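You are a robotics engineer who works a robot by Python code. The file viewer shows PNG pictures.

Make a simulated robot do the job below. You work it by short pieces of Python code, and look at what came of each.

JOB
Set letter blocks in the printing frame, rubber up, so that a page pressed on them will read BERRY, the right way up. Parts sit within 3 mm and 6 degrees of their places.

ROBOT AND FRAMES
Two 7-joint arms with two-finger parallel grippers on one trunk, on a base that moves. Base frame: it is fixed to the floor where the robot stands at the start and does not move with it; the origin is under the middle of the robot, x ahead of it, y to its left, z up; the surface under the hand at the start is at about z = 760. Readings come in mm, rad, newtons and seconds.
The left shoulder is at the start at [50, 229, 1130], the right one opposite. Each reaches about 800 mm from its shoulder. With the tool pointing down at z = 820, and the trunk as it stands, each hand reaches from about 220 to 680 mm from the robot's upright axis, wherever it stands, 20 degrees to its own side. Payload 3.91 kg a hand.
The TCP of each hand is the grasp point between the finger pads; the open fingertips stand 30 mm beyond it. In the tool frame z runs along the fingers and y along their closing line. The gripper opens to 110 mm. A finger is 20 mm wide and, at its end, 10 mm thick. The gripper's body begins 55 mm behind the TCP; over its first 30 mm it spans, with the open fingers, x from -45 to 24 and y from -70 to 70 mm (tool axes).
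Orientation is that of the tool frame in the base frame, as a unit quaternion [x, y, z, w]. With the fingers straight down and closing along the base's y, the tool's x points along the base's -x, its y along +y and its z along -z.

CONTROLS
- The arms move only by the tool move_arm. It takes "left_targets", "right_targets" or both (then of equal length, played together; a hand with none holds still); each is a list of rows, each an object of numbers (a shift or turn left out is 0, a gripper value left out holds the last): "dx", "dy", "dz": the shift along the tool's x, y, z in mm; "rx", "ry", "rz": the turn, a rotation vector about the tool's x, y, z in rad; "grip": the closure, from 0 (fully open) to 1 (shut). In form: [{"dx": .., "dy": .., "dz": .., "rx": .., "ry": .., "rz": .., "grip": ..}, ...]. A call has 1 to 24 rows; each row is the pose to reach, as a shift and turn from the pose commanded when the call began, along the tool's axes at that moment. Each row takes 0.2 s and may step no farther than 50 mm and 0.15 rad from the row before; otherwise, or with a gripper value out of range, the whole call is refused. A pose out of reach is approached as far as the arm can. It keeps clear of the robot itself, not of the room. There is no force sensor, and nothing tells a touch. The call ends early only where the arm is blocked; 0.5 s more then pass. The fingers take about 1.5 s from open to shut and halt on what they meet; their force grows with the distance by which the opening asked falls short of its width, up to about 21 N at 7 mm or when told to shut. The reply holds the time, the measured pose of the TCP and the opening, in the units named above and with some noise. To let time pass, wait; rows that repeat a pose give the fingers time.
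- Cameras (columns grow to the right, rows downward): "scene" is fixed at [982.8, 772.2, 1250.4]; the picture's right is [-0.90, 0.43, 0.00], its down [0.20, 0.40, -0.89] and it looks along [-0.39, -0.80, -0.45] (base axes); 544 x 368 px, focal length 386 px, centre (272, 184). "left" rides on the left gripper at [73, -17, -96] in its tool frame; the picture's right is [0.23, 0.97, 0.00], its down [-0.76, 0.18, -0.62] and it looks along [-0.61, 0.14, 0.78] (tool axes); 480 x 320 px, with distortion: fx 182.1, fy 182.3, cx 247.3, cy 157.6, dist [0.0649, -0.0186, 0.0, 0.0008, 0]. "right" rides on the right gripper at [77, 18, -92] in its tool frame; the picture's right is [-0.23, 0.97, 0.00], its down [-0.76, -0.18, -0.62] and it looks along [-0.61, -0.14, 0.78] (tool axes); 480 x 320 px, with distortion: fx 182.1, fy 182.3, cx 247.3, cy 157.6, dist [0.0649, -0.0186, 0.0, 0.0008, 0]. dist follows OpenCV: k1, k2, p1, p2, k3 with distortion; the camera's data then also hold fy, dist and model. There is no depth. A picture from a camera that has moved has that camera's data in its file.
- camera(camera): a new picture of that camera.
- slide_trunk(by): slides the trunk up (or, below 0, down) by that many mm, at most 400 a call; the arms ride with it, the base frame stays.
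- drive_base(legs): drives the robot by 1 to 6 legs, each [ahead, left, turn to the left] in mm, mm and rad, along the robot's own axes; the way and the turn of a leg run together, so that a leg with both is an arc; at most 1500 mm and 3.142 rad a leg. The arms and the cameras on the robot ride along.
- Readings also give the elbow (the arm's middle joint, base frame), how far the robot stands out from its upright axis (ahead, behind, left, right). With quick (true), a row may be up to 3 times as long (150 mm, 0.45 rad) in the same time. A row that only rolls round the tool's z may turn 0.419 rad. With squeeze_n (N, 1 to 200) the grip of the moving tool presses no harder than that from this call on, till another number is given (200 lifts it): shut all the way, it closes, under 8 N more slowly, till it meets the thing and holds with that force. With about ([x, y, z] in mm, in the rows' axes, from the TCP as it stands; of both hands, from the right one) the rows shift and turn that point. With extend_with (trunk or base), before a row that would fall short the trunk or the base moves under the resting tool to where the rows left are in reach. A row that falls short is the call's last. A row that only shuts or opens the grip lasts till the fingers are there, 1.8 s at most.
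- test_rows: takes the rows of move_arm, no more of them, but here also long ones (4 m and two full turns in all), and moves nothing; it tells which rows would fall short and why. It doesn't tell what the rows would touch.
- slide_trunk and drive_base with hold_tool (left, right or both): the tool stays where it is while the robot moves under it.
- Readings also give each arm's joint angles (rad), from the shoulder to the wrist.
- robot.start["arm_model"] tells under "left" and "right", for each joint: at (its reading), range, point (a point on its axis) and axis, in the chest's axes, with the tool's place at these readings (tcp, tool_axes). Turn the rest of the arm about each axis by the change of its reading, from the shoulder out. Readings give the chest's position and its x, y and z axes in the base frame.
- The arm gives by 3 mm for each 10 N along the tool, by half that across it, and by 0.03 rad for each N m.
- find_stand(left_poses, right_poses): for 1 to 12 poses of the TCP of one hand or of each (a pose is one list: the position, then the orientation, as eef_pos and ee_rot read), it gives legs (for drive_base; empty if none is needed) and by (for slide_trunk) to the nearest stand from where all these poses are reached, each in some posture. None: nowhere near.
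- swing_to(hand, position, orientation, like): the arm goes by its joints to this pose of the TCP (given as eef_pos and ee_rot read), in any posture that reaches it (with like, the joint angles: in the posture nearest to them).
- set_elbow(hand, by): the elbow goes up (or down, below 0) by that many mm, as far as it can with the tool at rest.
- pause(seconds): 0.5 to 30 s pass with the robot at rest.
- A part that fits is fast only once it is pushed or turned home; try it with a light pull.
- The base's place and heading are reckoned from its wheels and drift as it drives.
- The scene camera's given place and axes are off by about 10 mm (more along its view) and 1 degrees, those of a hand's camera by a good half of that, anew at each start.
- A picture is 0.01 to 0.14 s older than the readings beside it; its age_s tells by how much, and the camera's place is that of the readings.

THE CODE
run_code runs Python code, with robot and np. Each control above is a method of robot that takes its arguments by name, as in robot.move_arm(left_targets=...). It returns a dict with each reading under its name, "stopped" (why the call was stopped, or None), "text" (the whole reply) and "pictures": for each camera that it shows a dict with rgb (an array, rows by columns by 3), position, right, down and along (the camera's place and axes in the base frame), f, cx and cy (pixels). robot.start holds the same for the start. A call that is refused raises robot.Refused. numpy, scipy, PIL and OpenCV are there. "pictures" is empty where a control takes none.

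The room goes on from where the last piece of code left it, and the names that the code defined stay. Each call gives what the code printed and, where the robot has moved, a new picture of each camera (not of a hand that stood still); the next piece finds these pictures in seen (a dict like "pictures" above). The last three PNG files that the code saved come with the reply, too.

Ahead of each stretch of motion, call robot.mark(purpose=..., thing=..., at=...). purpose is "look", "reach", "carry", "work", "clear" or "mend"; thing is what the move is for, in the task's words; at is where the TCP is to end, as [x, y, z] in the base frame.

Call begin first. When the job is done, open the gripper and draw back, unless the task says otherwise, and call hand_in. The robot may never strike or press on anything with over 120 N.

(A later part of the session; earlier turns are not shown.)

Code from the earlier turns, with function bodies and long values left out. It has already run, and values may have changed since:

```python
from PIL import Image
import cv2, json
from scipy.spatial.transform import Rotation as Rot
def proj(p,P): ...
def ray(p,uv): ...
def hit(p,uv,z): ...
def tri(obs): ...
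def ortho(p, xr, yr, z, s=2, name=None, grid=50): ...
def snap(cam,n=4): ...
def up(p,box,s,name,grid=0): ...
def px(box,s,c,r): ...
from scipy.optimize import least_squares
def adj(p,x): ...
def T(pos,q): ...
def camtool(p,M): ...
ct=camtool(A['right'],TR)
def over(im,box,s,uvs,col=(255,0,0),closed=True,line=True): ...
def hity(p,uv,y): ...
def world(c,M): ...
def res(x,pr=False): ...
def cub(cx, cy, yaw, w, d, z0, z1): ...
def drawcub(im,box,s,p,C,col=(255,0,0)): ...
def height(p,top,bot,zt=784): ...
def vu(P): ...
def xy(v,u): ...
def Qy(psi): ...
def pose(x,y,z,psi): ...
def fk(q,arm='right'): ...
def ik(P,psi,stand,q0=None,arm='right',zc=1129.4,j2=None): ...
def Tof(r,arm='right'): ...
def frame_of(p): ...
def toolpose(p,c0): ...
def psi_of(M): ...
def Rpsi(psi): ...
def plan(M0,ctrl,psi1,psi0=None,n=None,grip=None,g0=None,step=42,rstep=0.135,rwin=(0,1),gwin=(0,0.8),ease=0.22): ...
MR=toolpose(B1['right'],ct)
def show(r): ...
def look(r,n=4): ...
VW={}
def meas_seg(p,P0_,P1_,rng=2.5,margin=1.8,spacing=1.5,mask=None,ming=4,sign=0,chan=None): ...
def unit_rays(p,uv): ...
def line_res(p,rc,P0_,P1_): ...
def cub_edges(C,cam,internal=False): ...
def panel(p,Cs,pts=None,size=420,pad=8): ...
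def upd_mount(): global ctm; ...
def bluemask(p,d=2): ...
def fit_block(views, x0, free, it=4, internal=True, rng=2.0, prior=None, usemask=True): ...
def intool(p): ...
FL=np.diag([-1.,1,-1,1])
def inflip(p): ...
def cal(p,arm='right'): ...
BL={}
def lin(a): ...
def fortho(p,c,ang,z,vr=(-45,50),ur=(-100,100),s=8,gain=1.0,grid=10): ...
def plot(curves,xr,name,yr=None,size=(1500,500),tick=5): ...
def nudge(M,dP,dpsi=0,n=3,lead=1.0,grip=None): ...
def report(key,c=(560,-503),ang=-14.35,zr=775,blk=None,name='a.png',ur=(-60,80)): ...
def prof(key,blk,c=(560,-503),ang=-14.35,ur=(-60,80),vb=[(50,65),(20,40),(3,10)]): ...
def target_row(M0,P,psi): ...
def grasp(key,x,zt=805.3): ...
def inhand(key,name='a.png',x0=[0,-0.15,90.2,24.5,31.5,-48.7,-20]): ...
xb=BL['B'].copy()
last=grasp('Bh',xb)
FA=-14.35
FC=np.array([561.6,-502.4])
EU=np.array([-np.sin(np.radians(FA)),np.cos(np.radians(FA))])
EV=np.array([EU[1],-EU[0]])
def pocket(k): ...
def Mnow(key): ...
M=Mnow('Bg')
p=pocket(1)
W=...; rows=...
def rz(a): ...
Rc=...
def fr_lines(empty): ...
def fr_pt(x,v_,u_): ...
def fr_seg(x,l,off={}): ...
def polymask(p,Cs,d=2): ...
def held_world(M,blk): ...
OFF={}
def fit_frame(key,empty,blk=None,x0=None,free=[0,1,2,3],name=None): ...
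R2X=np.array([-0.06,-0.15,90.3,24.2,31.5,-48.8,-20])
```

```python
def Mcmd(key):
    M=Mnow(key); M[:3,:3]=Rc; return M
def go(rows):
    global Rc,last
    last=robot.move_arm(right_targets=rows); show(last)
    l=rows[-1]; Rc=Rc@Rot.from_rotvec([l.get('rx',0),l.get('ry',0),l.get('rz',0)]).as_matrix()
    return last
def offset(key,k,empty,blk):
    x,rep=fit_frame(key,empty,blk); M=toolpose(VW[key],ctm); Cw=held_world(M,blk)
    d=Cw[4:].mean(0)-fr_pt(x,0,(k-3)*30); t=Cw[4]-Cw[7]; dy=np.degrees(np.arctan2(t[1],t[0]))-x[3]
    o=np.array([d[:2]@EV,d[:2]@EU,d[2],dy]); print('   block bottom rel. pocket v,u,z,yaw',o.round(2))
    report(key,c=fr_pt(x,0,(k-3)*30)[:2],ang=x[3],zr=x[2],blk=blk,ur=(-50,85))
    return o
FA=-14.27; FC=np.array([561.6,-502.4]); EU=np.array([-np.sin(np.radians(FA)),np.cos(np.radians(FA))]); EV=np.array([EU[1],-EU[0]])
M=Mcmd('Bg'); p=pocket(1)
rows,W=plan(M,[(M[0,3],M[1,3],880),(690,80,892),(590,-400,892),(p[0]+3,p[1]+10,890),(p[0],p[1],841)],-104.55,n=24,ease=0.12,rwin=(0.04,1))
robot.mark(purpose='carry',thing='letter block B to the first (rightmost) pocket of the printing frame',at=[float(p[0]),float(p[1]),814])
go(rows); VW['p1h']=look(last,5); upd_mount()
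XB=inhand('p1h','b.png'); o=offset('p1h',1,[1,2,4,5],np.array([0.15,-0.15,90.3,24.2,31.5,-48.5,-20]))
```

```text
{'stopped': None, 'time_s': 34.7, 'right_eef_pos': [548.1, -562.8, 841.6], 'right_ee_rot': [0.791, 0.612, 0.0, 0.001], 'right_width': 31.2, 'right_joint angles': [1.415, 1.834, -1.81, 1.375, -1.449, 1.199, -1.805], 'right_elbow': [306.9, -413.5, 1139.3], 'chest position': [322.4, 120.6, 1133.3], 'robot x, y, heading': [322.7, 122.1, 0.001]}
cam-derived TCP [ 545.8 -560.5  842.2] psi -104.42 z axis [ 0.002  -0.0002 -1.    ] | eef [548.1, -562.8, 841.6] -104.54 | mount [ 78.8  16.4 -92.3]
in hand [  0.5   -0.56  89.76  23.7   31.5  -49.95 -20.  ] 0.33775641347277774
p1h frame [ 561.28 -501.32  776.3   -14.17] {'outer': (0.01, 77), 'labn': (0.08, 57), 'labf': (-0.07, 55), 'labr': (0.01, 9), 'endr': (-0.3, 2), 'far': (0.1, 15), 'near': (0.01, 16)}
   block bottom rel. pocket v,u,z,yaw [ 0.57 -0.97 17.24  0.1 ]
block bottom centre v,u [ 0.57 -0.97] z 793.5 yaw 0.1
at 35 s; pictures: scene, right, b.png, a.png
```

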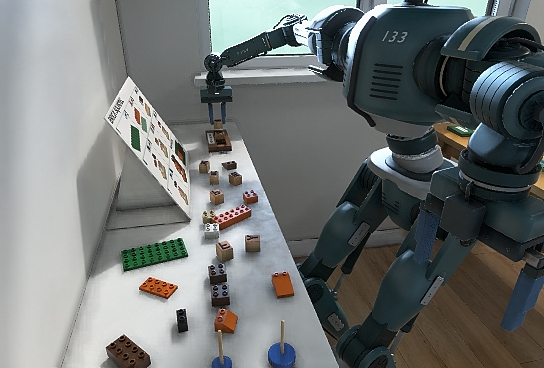

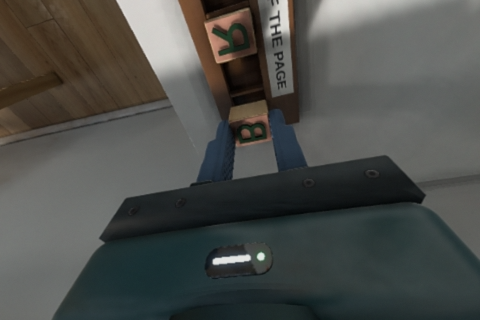

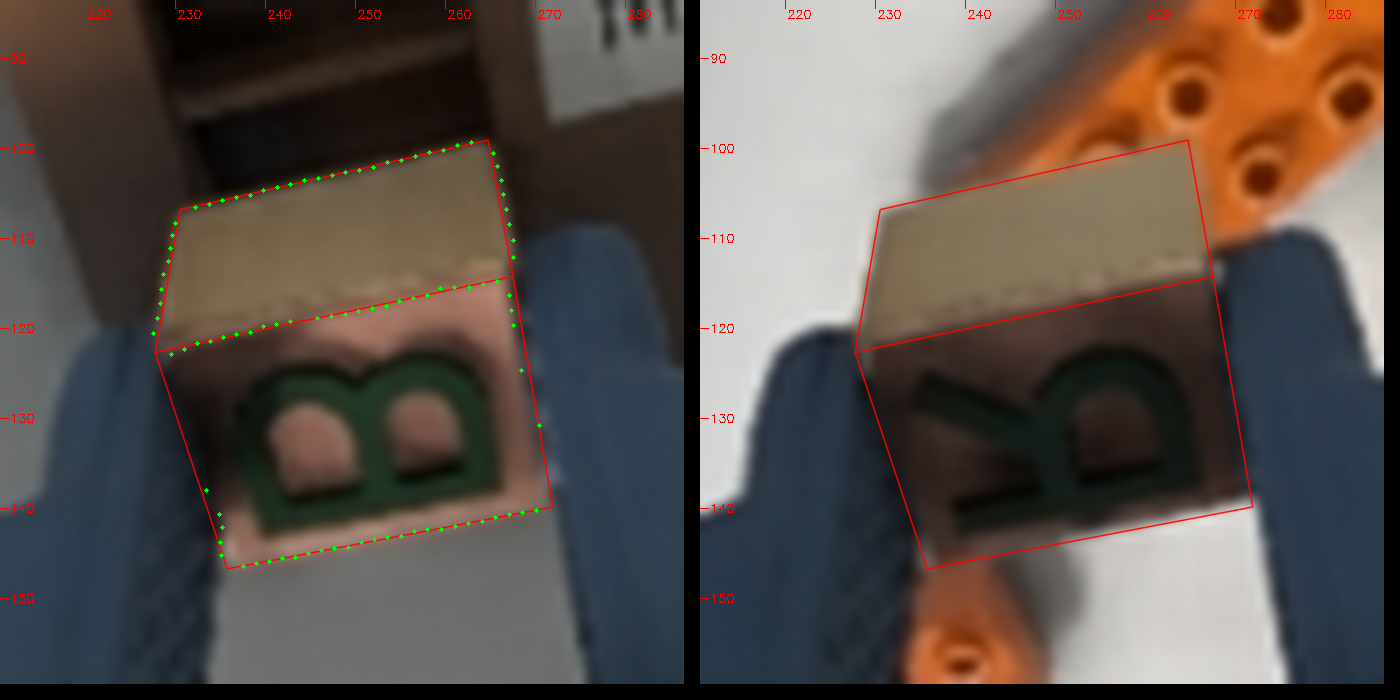

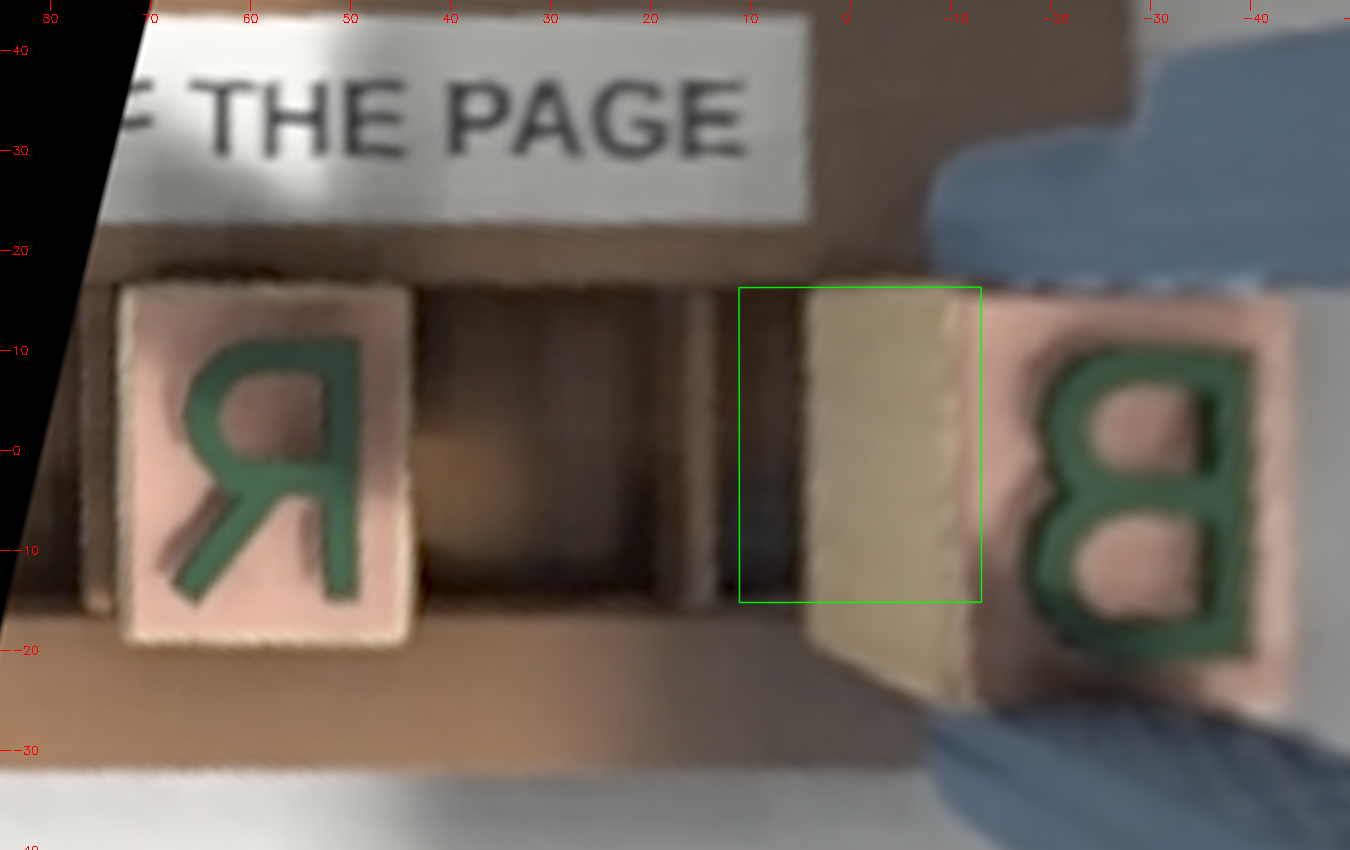

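```python
def blkm(dX=0,dz=0): return np.array([0.6+dX,-0.33,90.3,26,32,-48.8+dz,-22+dz])
XB=blkm(0.2,0.1)
def step(key,o,dz,n=2,lead=0.6,gain=1.0):
    d=-(o[0]*EV+o[1]*EU)*gain
    return go(nudge(Mcmd(key),[d[0],d[1],dz],-o[3] if abs(o[3])>0.3 else 0,n=n,lead=lead))
o=offset('p1h',1,[1,2,4,5],XB)
step('p1h',o,2.8-o[2],n=2)
VW['p1a']=look(last,5); o=offset('p1a',1,[1,2,4,5],XB)
```

```text
p1h frame [ 561.27 -501.32  776.28  -14.17] {'outer': (0.01, 77), 'labn': (0.08, 57), 'labf': (0.0, 55), 'labr': (0.0, 9), 'endr': (-0.25, 2), 'near': (0.01, 16), 'far': (0.09, 13)}
   block bottom rel. pocket v,u,z,yaw [ 0.39 -1.62 17.06  0.1 ]
block bottom centre v,u [ 0.38 -1.62] z 793.3 yaw 0.1
{'stopped': None, 'time_s': 35.4, 'right_eef_pos': [547.2, -559.7, 827.3], 'right_ee_rot': [0.791, 0.612, 0.0, 0.001], 'right_width': 31.2, 'right_joint angles': [1.424, 1.824, -1.855, 1.374, -1.443, 1.162, -1.801], 'right_elbow': [313.2, -413.9, 1134.9], 'chest position': [320.8, 119.9, 1131.8], 'robot x, y, heading': [322.7, 122.1, 0.001]}
cam-derived TCP [ 547.2 -559.1  826.3] psi -104.45 z axis [ 0.0004  0.     -1.    ] | eef [547.2, -559.7, 827.3] -104.54 | mount [ 77.8  19.2 -90.7]
p1a frame [ 562.62 -502.38  774.37  -14.22] {'outer': (0.01, 75), 'labn': (0.08, 63), 'labf': (-0.07, 60), 'labr': (0.09, 9), 'endr': (-0.19, 2), 'near': (0.01, 20), 'far': (-0.07, 13)}
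   block bottom rel. pocket v,u,z,yaw [-0.18  0.81  3.12  0.12]
block bottom centre v,u [-0.18  0.81] z 777.5 yaw 0.12
at 35 s; pictures: scene, right, a.png
```

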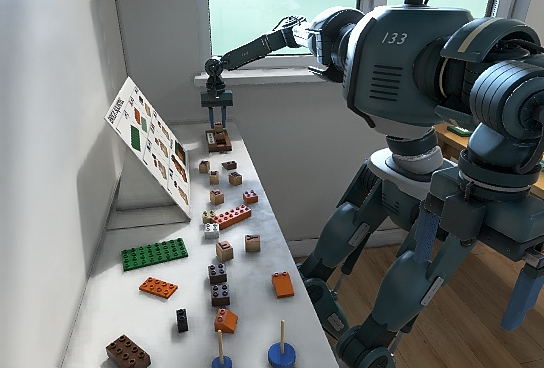

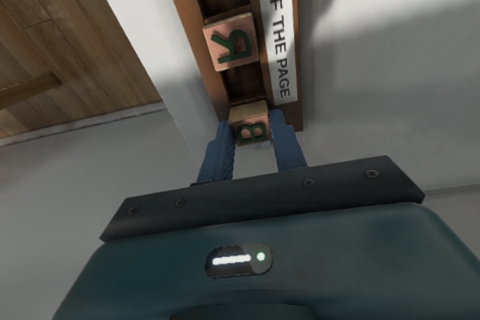

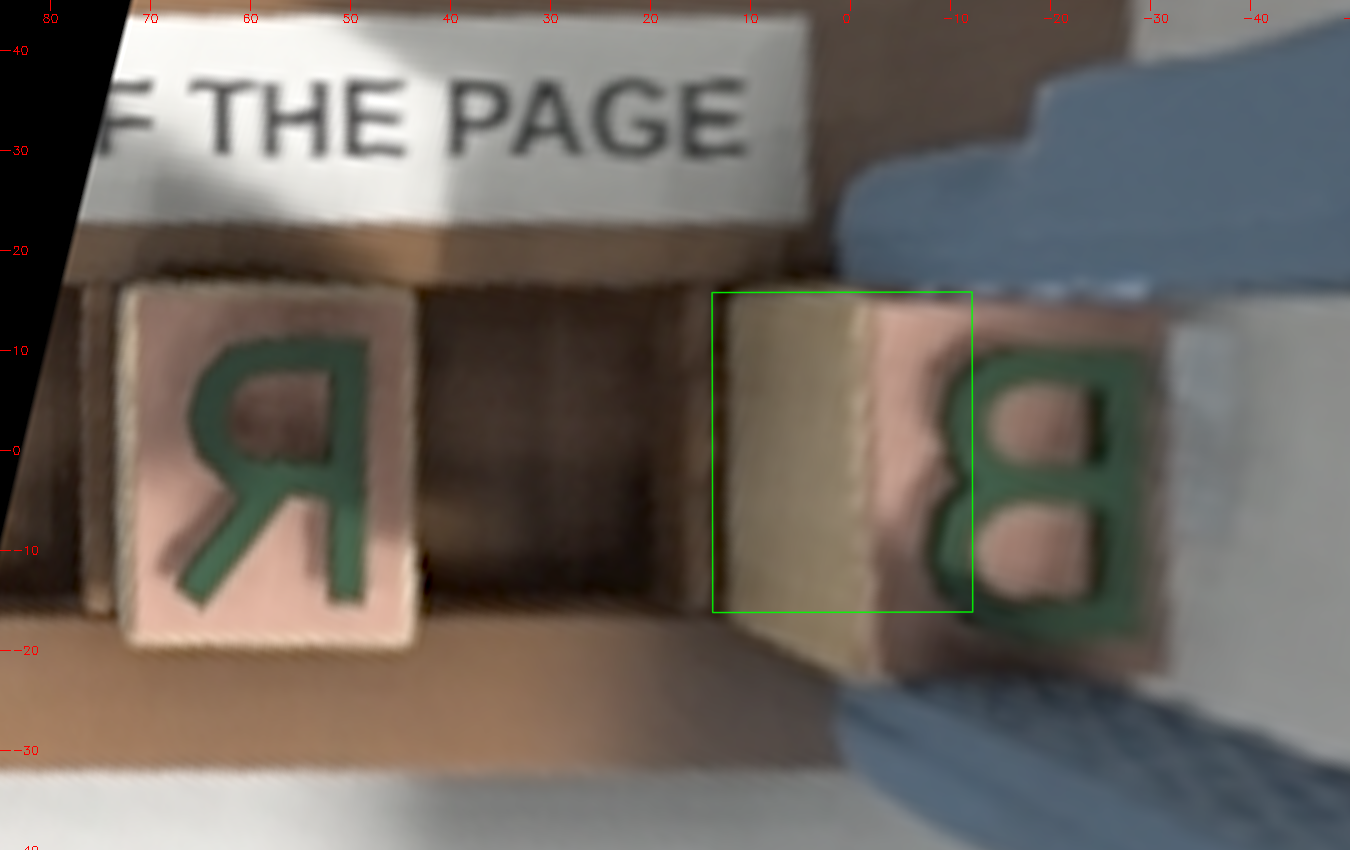

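```python
def enter(key,o,depth=2.5):
    M=Mcmd(key); d=-(o[0]*EV+o[1]*EU)
    rows=nudge(M,[d[0],d[1],-(o[2]-1.8)],0,n=1)+nudge(M,[d[0],d[1],-(o[2]+depth)],0,n=1)
    return go(rows)
enter('p1a',o)
VW['p1b']=look(last,5); o=offset('p1b',1,[1,2,4,5],XB)
```

```text
{'stopped': None, 'time_s': 36.3, 'right_eef_pos': [547.4, -559.4, 822.0], 'right_ee_rot': [0.79, 0.613, 0.002, -0.001], 'right_width': 31.2, 'right_joint angles': [1.421, 1.813, -1.871, 1.361, -1.429, 1.145, -1.81], 'right_elbow': [314.7, -417.0, 1133.7], 'chest position': [320.9, 119.9, 1131.8], 'robot x, y, heading': [322.7, 122.1, 0.001]}
cam-derived TCP [ 546.6 -559.5  822. ] psi -104.41 z axis [ 0.0046  0.0008 -1.    ] | eef [547.4, -559.4, 822.0] -104.38 | mount [ 77.1  18.3 -91.4]
p1b frame [ 561.79 -502.32  775.21  -14.21] {'outer': (0.01, 78), 'labn': (0.08, 64), 'labf': (-0.0, 62), 'labr': (0.02, 8), 'endr': (-0.21, 2), 'near': (0.01, 19), 'far': (-0.07, 13)}
   block bottom rel. pocket v,u,z,yaw [ 0.3   0.44 -2.04  0.16]
block bottom centre v,u [0.3  0.44] z 773.2 yaw 0.16
at 36 s; pictures: scene, right, a.png
```

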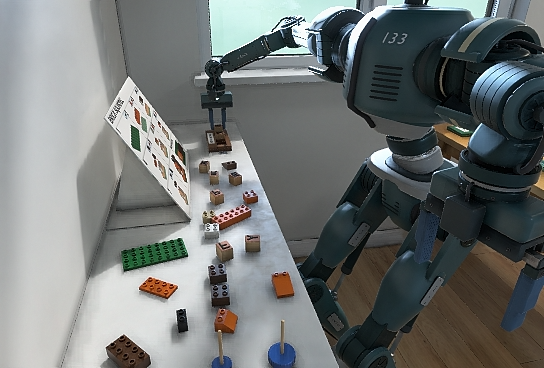

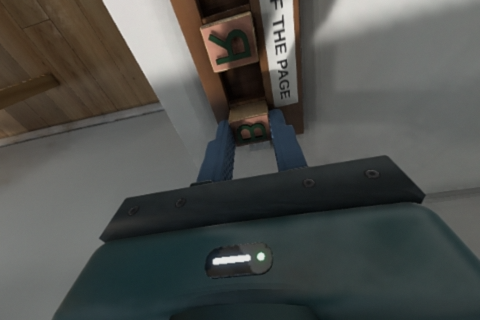

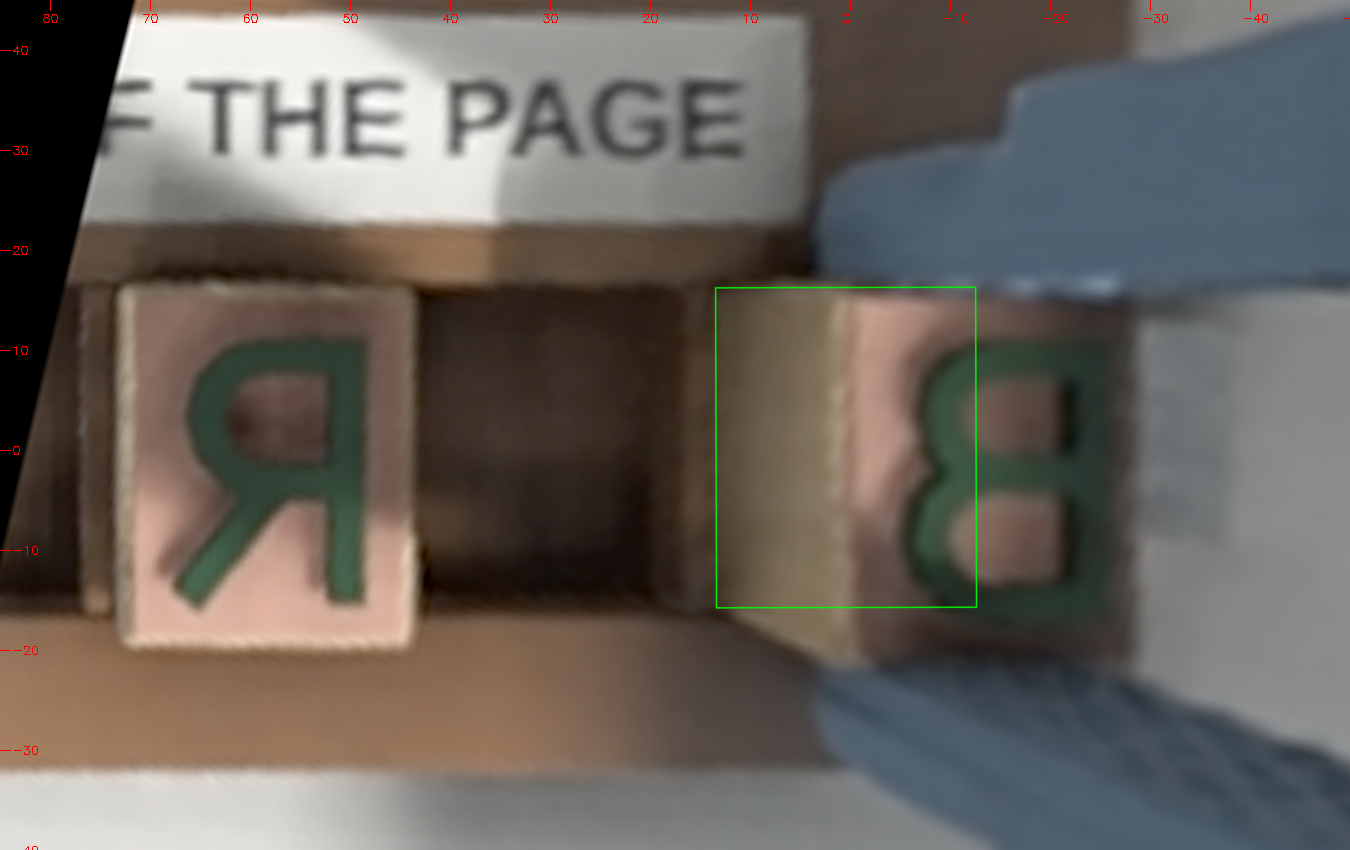

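```python
def seat(key,o,press=2.0):
    M=Mcmd(key); d=-(o[0]*EV+o[1]*EU)*0.7
    return go(nudge(M,[d[0],d[1],-(o[2]+10+press)],0,n=2,lead=0.5))
seat('p1b',o)
VW['p1c']=look(last,5); o=offset('p1c',1,[1,2,4,5],XB); _=inhand('p1c','b.png')
```

```text
{'stopped': None, 'time_s': 36.9, 'right_eef_pos': [548.1, -559.3, 814.9], 'right_ee_rot': [0.79, 0.613, 0.002, 0.001], 'right_width': 31.2, 'right_joint angles': [1.412, 1.799, -1.892, 1.346, -1.414, 1.115, -1.819], 'right_elbow': [319.2, -416.3, 1133.2], 'chest position': [321.7, 121.5, 1131.6], 'robot x, y, heading': [322.6, 122.1, 0.001]}
cam-derived TCP [ 545.2 -559.1  815.1] psi -104.44 z axis [ 0.0047  0.002  -1.    ] | eef [548.1, -559.3, 814.9] -104.38 | mount [ 76.6  16.6 -91.9]
p1c frame [ 560.29 -501.63  775.52  -14.25] {'outer': (0.01, 79), 'labn': (0.07, 65), 'labf': (-0.06, 65), 'labr': (0.01, 7), 'near': (0.01, 20), 'far': (0.01, 13)}
   block bottom rel. pocket v,u,z,yaw [ 0.55  0.29 -9.23  0.16]
block bottom centre v,u [0.55 0.29] z 766.3 yaw 0.16
in hand [ -0.15   0.09  91.6   24.12  31.5  -47.71 -20.  ] 0.4487180188723709
at 37 s; pictures: scene, right, a.png, b.png
```

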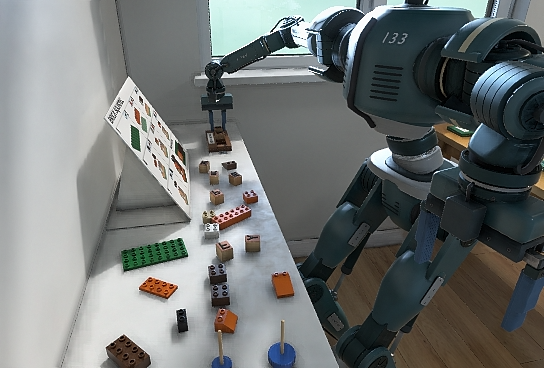

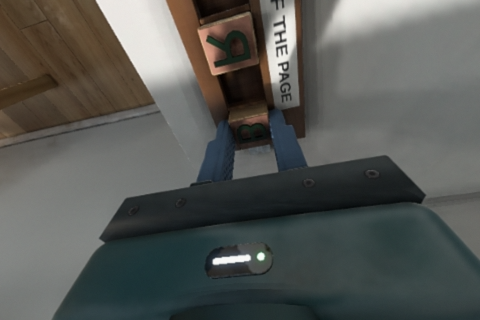

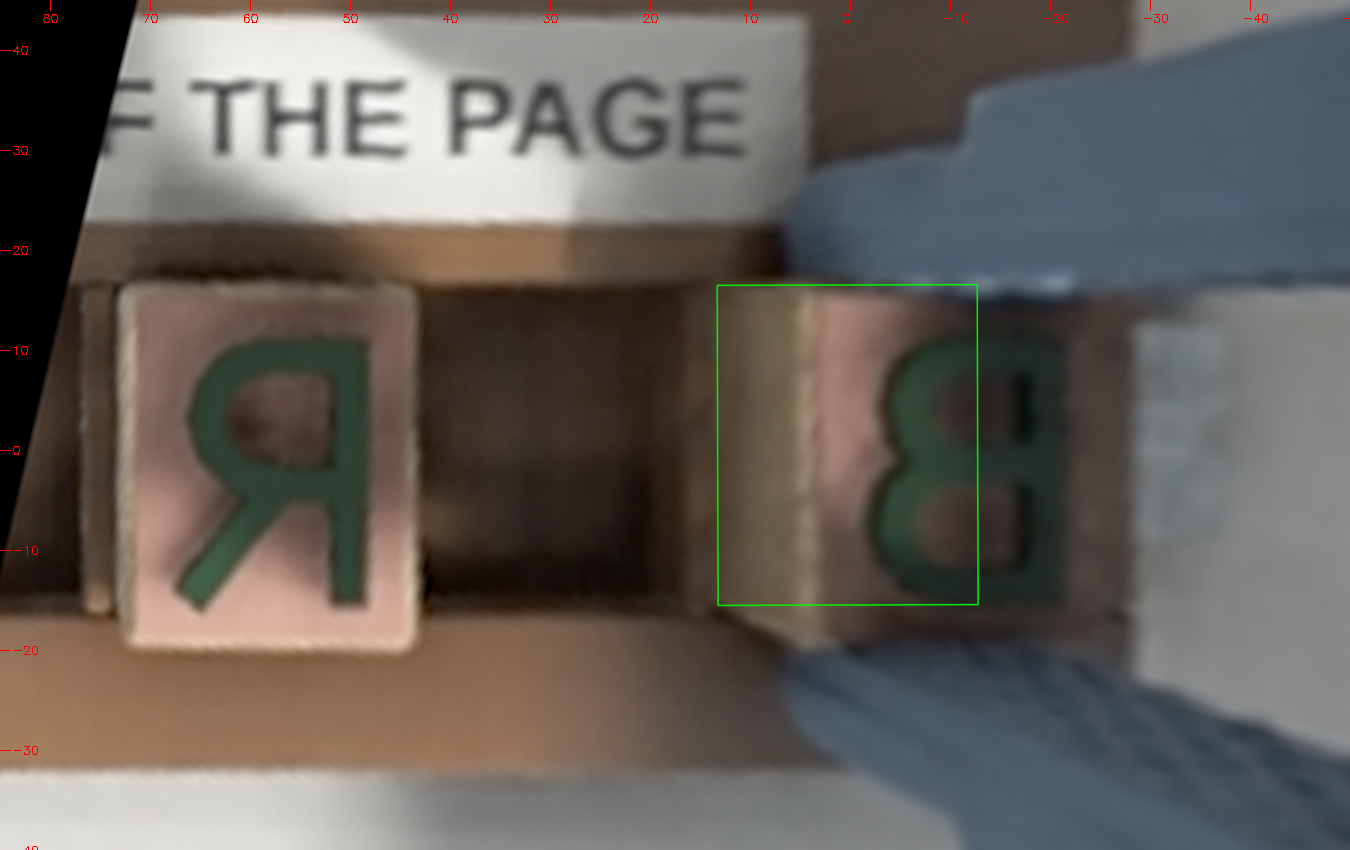

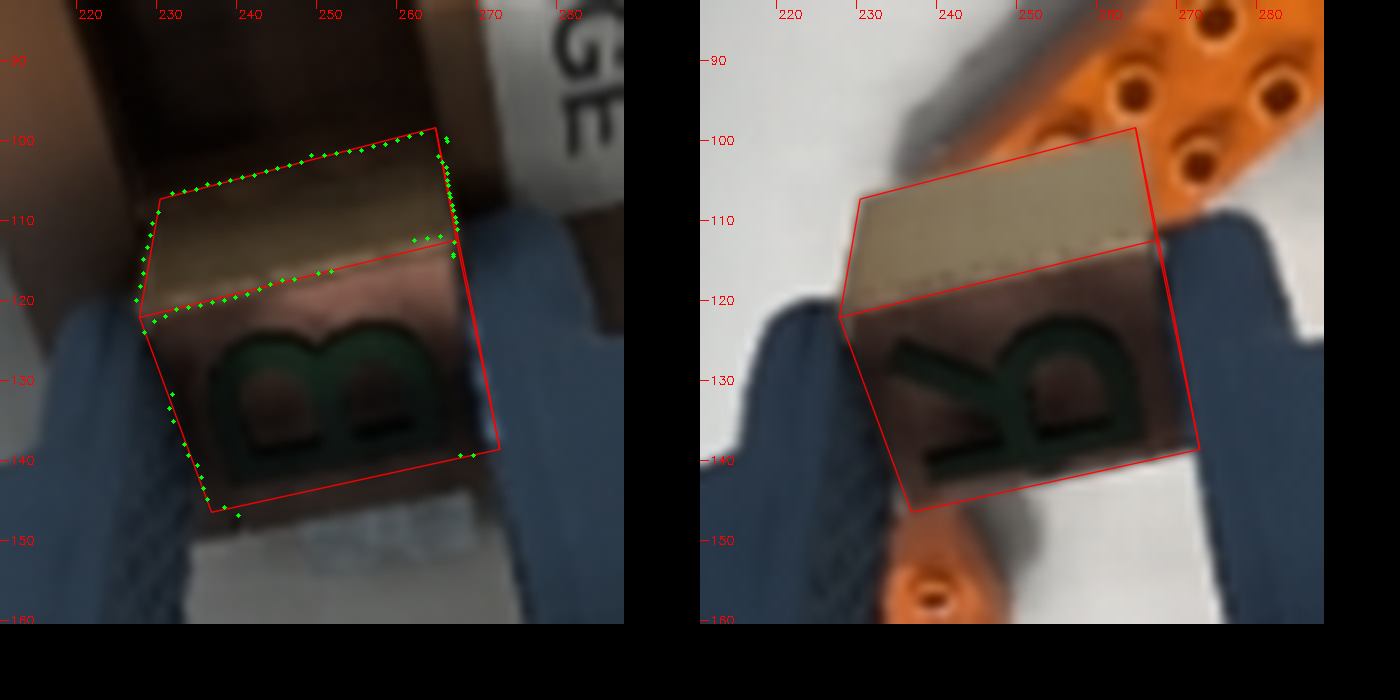

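```python
def release(name,rise=40):
    M=Mcmd(name)
    rows=[{'dz':-2.0},{'dz':-2.0,'grip':0.6},{'dz':-14},{'dz':-rise}]
    return go(rows)
def release_and_go(key,ctrl,psi,n,thing,at):
    # one call: ease off, open, rise straight up, then flow on to the next block
    M=Mcmd(key); M2=M.copy(); M2[:3,3]+=M[:3,:3]@[0,0,-2.0]
    rows,W=plan(M2,ctrl,psi,n=n,ease=0.15,rwin=(0.12,1),grip=0.6)
    for r_ in rows: r_['dz']-=2.0
    rows=[{'dz':-2.0},{'dz':-2.0,'grip':0.6}]+rows
    print(W.round()); print(np.abs(np.diff(W[:,3])).max()*np.pi/180, np.linalg.norm(np.diff(W[:,:3],axis=0),axis=1).max())
    return rows
M=Mcmd('p1c'); x=BL['E']
rows,W=plan(M,[(M[0,3],M[1,3],880),(565,-480,890),(628,-200,890),(x[0],x[1],858)],12,n=20,ease=0.15,rwin=(0.12,1))
print(W.round()); print(np.abs(np.diff(W[:,3])).max()*np.pi/180, np.linalg.norm(np.diff(W[:,:3],axis=0),axis=1).max())
print(robot.test_rows(right_targets=rows+[target_row(M,(x[0],x[1],805),12)])['text'])
```

```text
[[ 547. -559.  822. -105.]
 [ 548. -558.  837. -105.]
 [ 549. -552.  859. -103.]
 [ 552. -537.  879. -100.]
 [ 558. -513.  886.  -93.]
 [ 563. -488.  887.  -86.]
 [ 569. -463.  889.  -78.]
 [ 575. -438.  889.  -71.]
 [ 580. -413.  890.  -63.]
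 [ 586. -388.  890.  -55.]
 [ 591. -362.  890.  -48.]
 [ 597. -337.  890.  -40.]
 [ 603. -312.  890.  -33.]
 [ 608. -287.  889.  -25.]
 [ 614. -262.  887.  -17.]
 [ 619. -237.  883.  -10.]
 [ 624. -212.  878.   -2.]
 [ 628. -191.  871.    5.]
 [ 630. -179.  863.   10.]
 [ 631. -174.  858.   12.]]
0.13247037546007556 25.789613936923917
every row is in reach
at 37 s; pictures: scene
```

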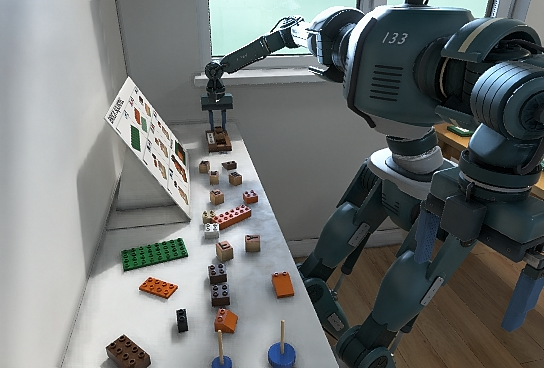

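```python
p=pocket(1)
robot.mark(purpose='clear',thing='letter block B in the first pocket',at=[float(p[0]),float(p[1]),855])
release('p1c',42); VW['p1d']=look(last,4)
xf,_=fit_frame('p1d',[2,4,5]); im,_,_,_=fortho(cal(VW['p1d']),xf[:2],xf[3],xf[2]+17,gain=1.3,ur=(-100,30)); Image.fromarray(im).save('c.png')
M=Mcmd('p1d'); x=BL['E']
rows,W=plan(M,[(M[0,3]+8,M[1,3]+30,885),(622,-220,888),(x[0],x[1],858)],12,ease=0.15,rstep=0.142,grip=0.58,g0=0.6); print(len(rows))
robot.mark(purpose='reach',thing='letter block E',at=[631,-174,805])
go(rows); VW['Eh']=look(last,5); upd_mount()
v=cal(VW['Eh']); ortho(v,(590,720),(-250,-110),783.5,7,'a.png',grid=20)
```

```text
{'stopped': None, 'time_s': 38.3, 'right_eef_pos': [547.8, -562.3, 854.5], 'right_ee_rot': [0.79, 0.613, 0.003, 0.0], 'right_width': 44.0, 'right_joint angles': [1.412, 1.857, -1.759, 1.398, -1.459, 1.243, -1.803], 'right_elbow': [303.9, -413.0, 1138.2], 'chest position': [320.4, 120.3, 1131.3], 'robot x, y, heading': [322.7, 122.1, 0.001]}
cam-derived TCP [ 544.5 -559.5  854.8] psi -104.39 z axis [ 0.0048  0.0018 -1.    ] | eef [547.8, -562.3, 854.5] -104.38 | mount [ 79.4  15.4 -91.8]
p1d frame [ 560.88 -500.9   776.91  -14.17] {'outer': (0.02, 88), 'labn': (0.01, 54), 'labf': (-0.0, 51), 'labr': (0.1, 8), 'endr': (-0.33, 10), 'near': (0.01, 16), 'far': (0.01, 12)}
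17
{'stopped': None, 'time_s': 42.2, 'right_eef_pos': [630.9, -175.2, 856.9], 'right_ee_rot': [-0.104, 0.995, 0.001, 0.003], 'right_width': 45.0, 'right_joint angles': [1.349, 1.361, -1.674, 2.325, -1.829, 1.368, -2.36], 'right_elbow': [451.0, -408.4, 1113.4], 'chest position': [320.4, 120.2, 1131.8], 'robot x, y, heading': [322.7, 122.1, 0.001]}
cam-derived TCP [ 631.9 -172.3  857.7] psi 11.9 z axis [ 0.0054  0.0037 -1.    ] | eef [630.9, -175.2, 856.9] 11.93 | mount [ 75.7  21.9 -92.3]
at 42 s; pictures: scene, right, c.png, a.png
```

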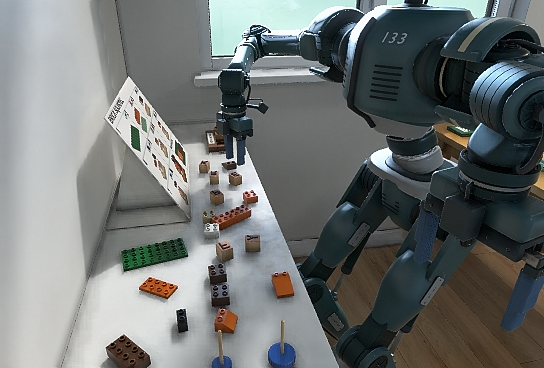

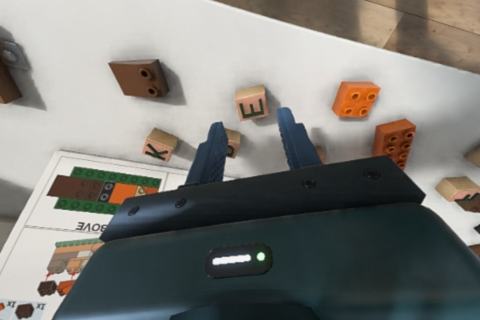

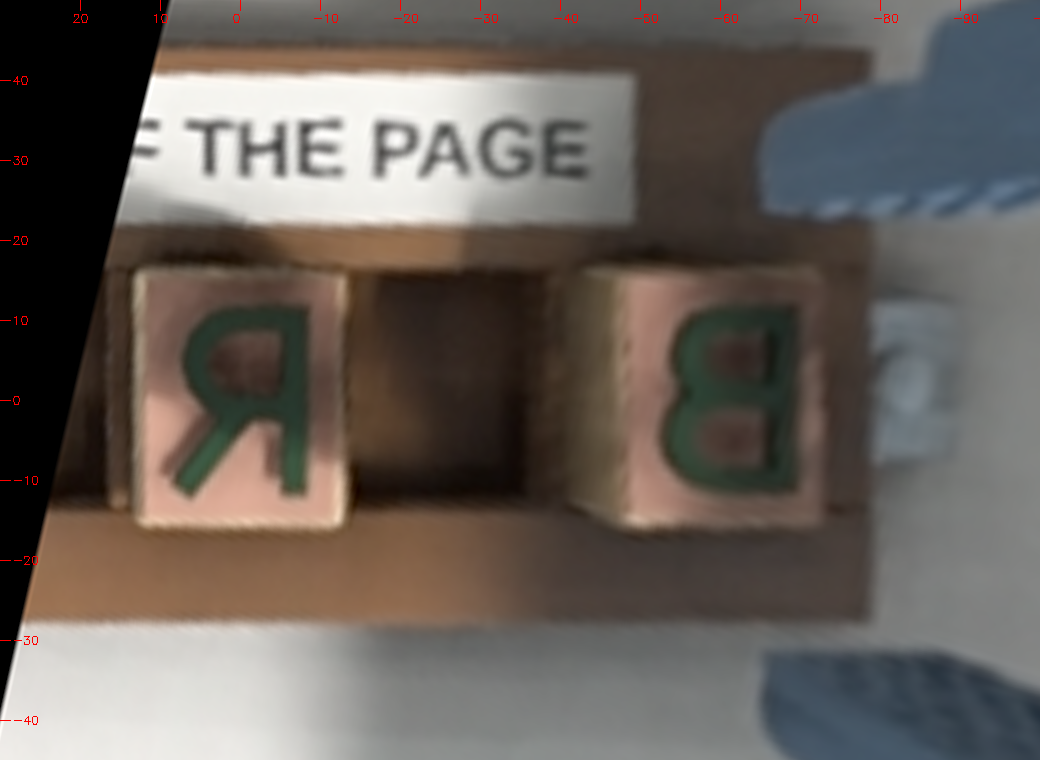

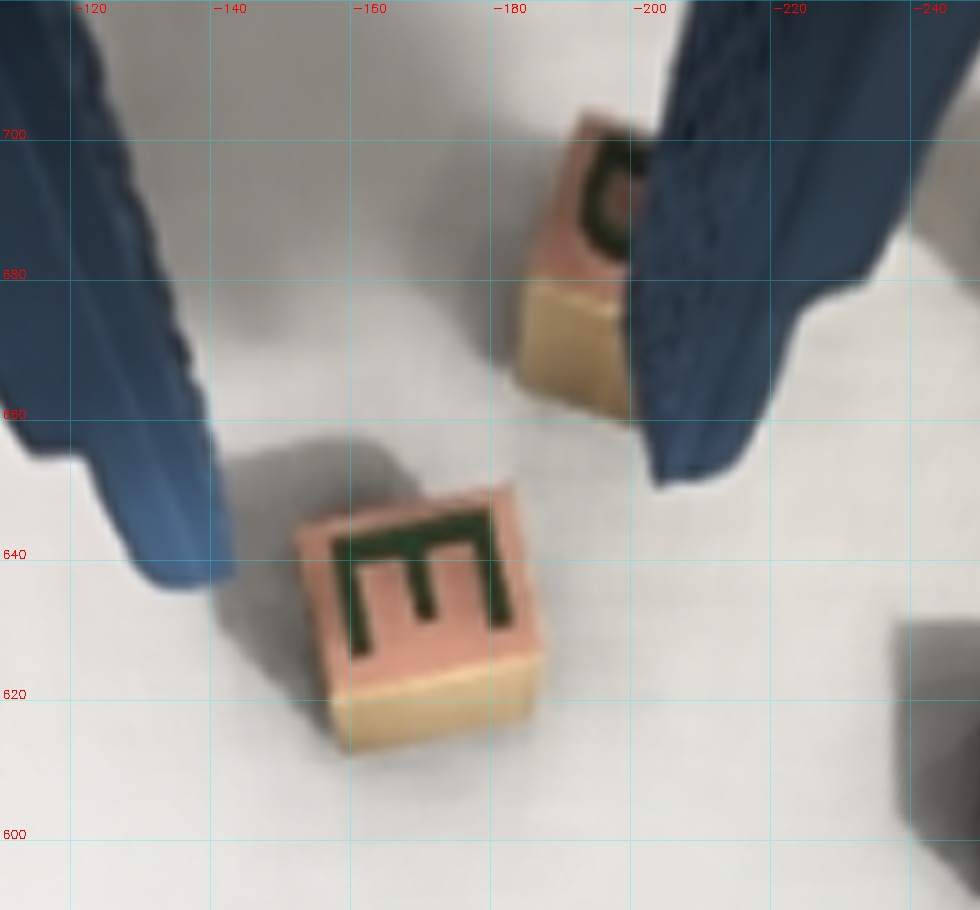

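```python
x,rms,pts=fit_block([v],[635.1,-170.1,100.9,25,31.7,756.5,785],[0,1,2],rng=1.2,it=3); print(x.round(2),rms)
Image.fromarray(panel(v,[cub(*x)],pts[0],size=600)).save('b.png')
def grasp(key,x,zt=805.3):
    M=toolpose(VW[key],ctm); z=(M[2,3]+last['right_eef_pos'][2])/2
    tip=M[:3,3]+25*M[:3,2]; dpsi=(x[2]-90-psi_of(M)+180)%360-180
    rows=nudge(Mcmd(key),[x[0]-tip[0],x[1]-tip[1],zt-z],dpsi,n=4,lead=0.6); print(rows[-1])
    rows+=[dict(rows[-1]),dict(rows[-1],grip=1.0)]
    return go(rows)
if rms<0.6 and abs(x[2]-100.9)<2:
    grasp('Eh',x); VW['Eg']=look(last,5); XE=inhand('Eg')
```

```text
[ 635.48 -169.91  101.68   25.     31.7   756.5   785.  ] 0.4395338454375925
{'dx': -4.135, 'dy': 0.449, 'dz': 51.9207, 'rx': 0.0, 'ry': 0.0, 'rz': 0.0046}
{'stopped': None, 'time_s': 43.9, 'right_eef_pos': [634.4, -171.6, 805.7], 'right_ee_rot': [-0.105, 0.994, 0.001, 0.002], 'right_width': 30.8, 'right_joint angles': [1.236, 1.295, -1.731, 2.238, -1.958, 1.255, -2.34], 'right_elbow': [468.8, -401.1, 1095.1], 'chest position': [320.5, 120.2, 1131.8], 'robot x, y, heading': [322.7, 122.1, 0.001]}
cam-derived TCP [ 636.  -172.   804.9] psi 11.98 z axis [ 0.0043  0.0049 -1.    ] | eef [634.4, -171.6, 805.7] 12.06 | mount [ 75.9  18.5 -90.7]
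in hand [ -0.84  -0.2   90.25  23.91  31.5  -49.16 -20.  ] 0.3676032798049165
at 44 s; pictures: scene, right, b.png, a.png
```

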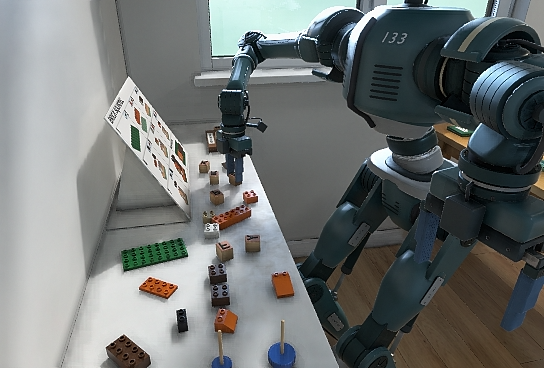

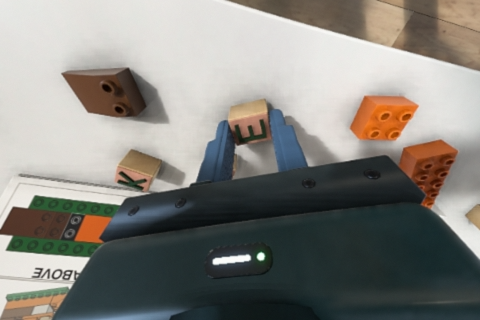

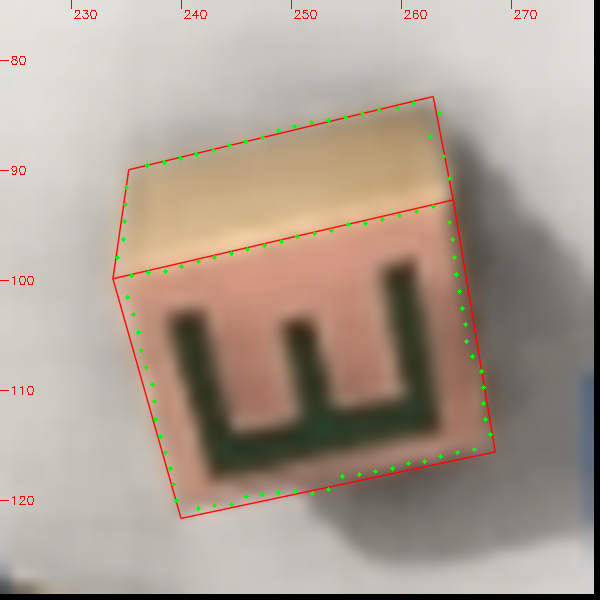

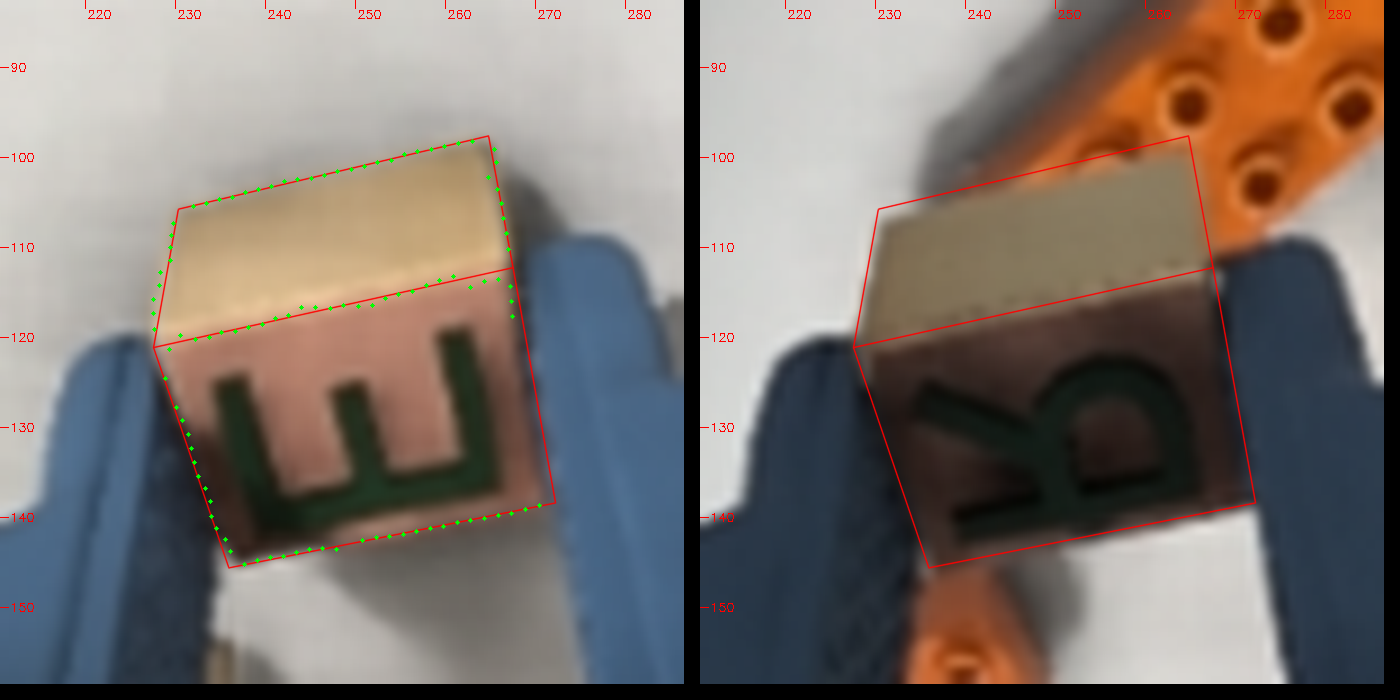

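```python
XB=blkm(-0.8,0)
M=Mcmd('Eg'); p=pocket(2)-0.2*EU
rows,W=plan(M,[(M[0,3],M[1,3],880),(620,-230,890),(p[0]+12,p[1]+45,890),(p[0],p[1],885),(p[0],p[1],847)],-104.5,ease=0.15,rwin=(0.08,0.95),rstep=0.142)
print(len(rows)); print(W.round())
t=robot.test_rows(right_targets=rows)['text']; print(t)
if t.startswith('every'):
    robot.mark(purpose='carry',thing='letter block E to the second pocket of the printing frame',at=[float(p[0]),float(p[1]),814])
    go(rows); VW['p2h']=look(last,5); upd_mount()
    _=inhand('p2h','b.png',x0=XE); o=offset('p2h',2,[2,4,5],XB)
```

```text
19
[[ 635. -171.  814.   12.]
 [ 635. -172.  830.   11.]
 [ 634. -176.  854.    7.]
 [ 631. -188.  879.    0.]
 [ 624. -214.  887.   -8.]
 [ 618. -240.  888.  -16.]
 [ 612. -268.  889.  -24.]
 [ 607. -295.  890.  -32.]
 [ 601. -322.  890.  -40.]
 [ 595. -349.  890.  -48.]
 [ 589. -376.  890.  -56.]
 [ 584. -403.  890.  -64.]
 [ 578. -430.  890.  -72.]
 [ 572. -457.  889.  -80.]
 [ 566. -484.  889.  -88.]
 [ 560. -511.  887.  -96.]
 [ 555. -528.  871. -102.]
 [ 554. -531.  855. -104.]
 [ 554. -532.  847. -104.]]
every row is in reach
{'stopped': None, 'time_s': 48.1, 'right_eef_pos': [553.7, -533.1, 847.1], 'right_ee_rot': [0.79, 0.613, -0.001, 0.003], 'right_width': 31.1, 'right_joint angles': [1.431, 1.871, -1.787, 1.515, -1.51, 1.22, -1.691], 'right_elbow': [296.0, -408.5, 1139.0], 'chest position': [320.7, 119.5, 1132.5], 'robot x, y, heading': [322.7, 122.1, 0.001]}
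cam-derived TCP [ 553.8 -532.   847.9] psi -104.43 z axis [ 0.0055 -0.005  -1.    ] | eef [553.7, -533.1, 847.1] -104.38 | mount [ 78.1  19.  -92.5]
in hand [ -0.54  -0.33  89.92  23.75  31.5  -50.3  -20.  ] 0.36741690266709115
p2h frame [ 562.36 -502.08  775.96  -14.17] {'outer': (0.01, 62), 'labn': (0.01, 52), 'labf': (0.0, 60), 'labr': (-0.0, 3), 'endr': (-0.08, 2), 'near': (0.01, 21), 'far': (0.08, 17)}
   block bottom rel. pocket v,u,z,yaw [ 0.07 -0.86 23.02  0.08]
block bottom centre v,u [ 0.07 -0.86] z 799.0 yaw 0.08
at 48 s; pictures: scene, right, b.png, a.png
```

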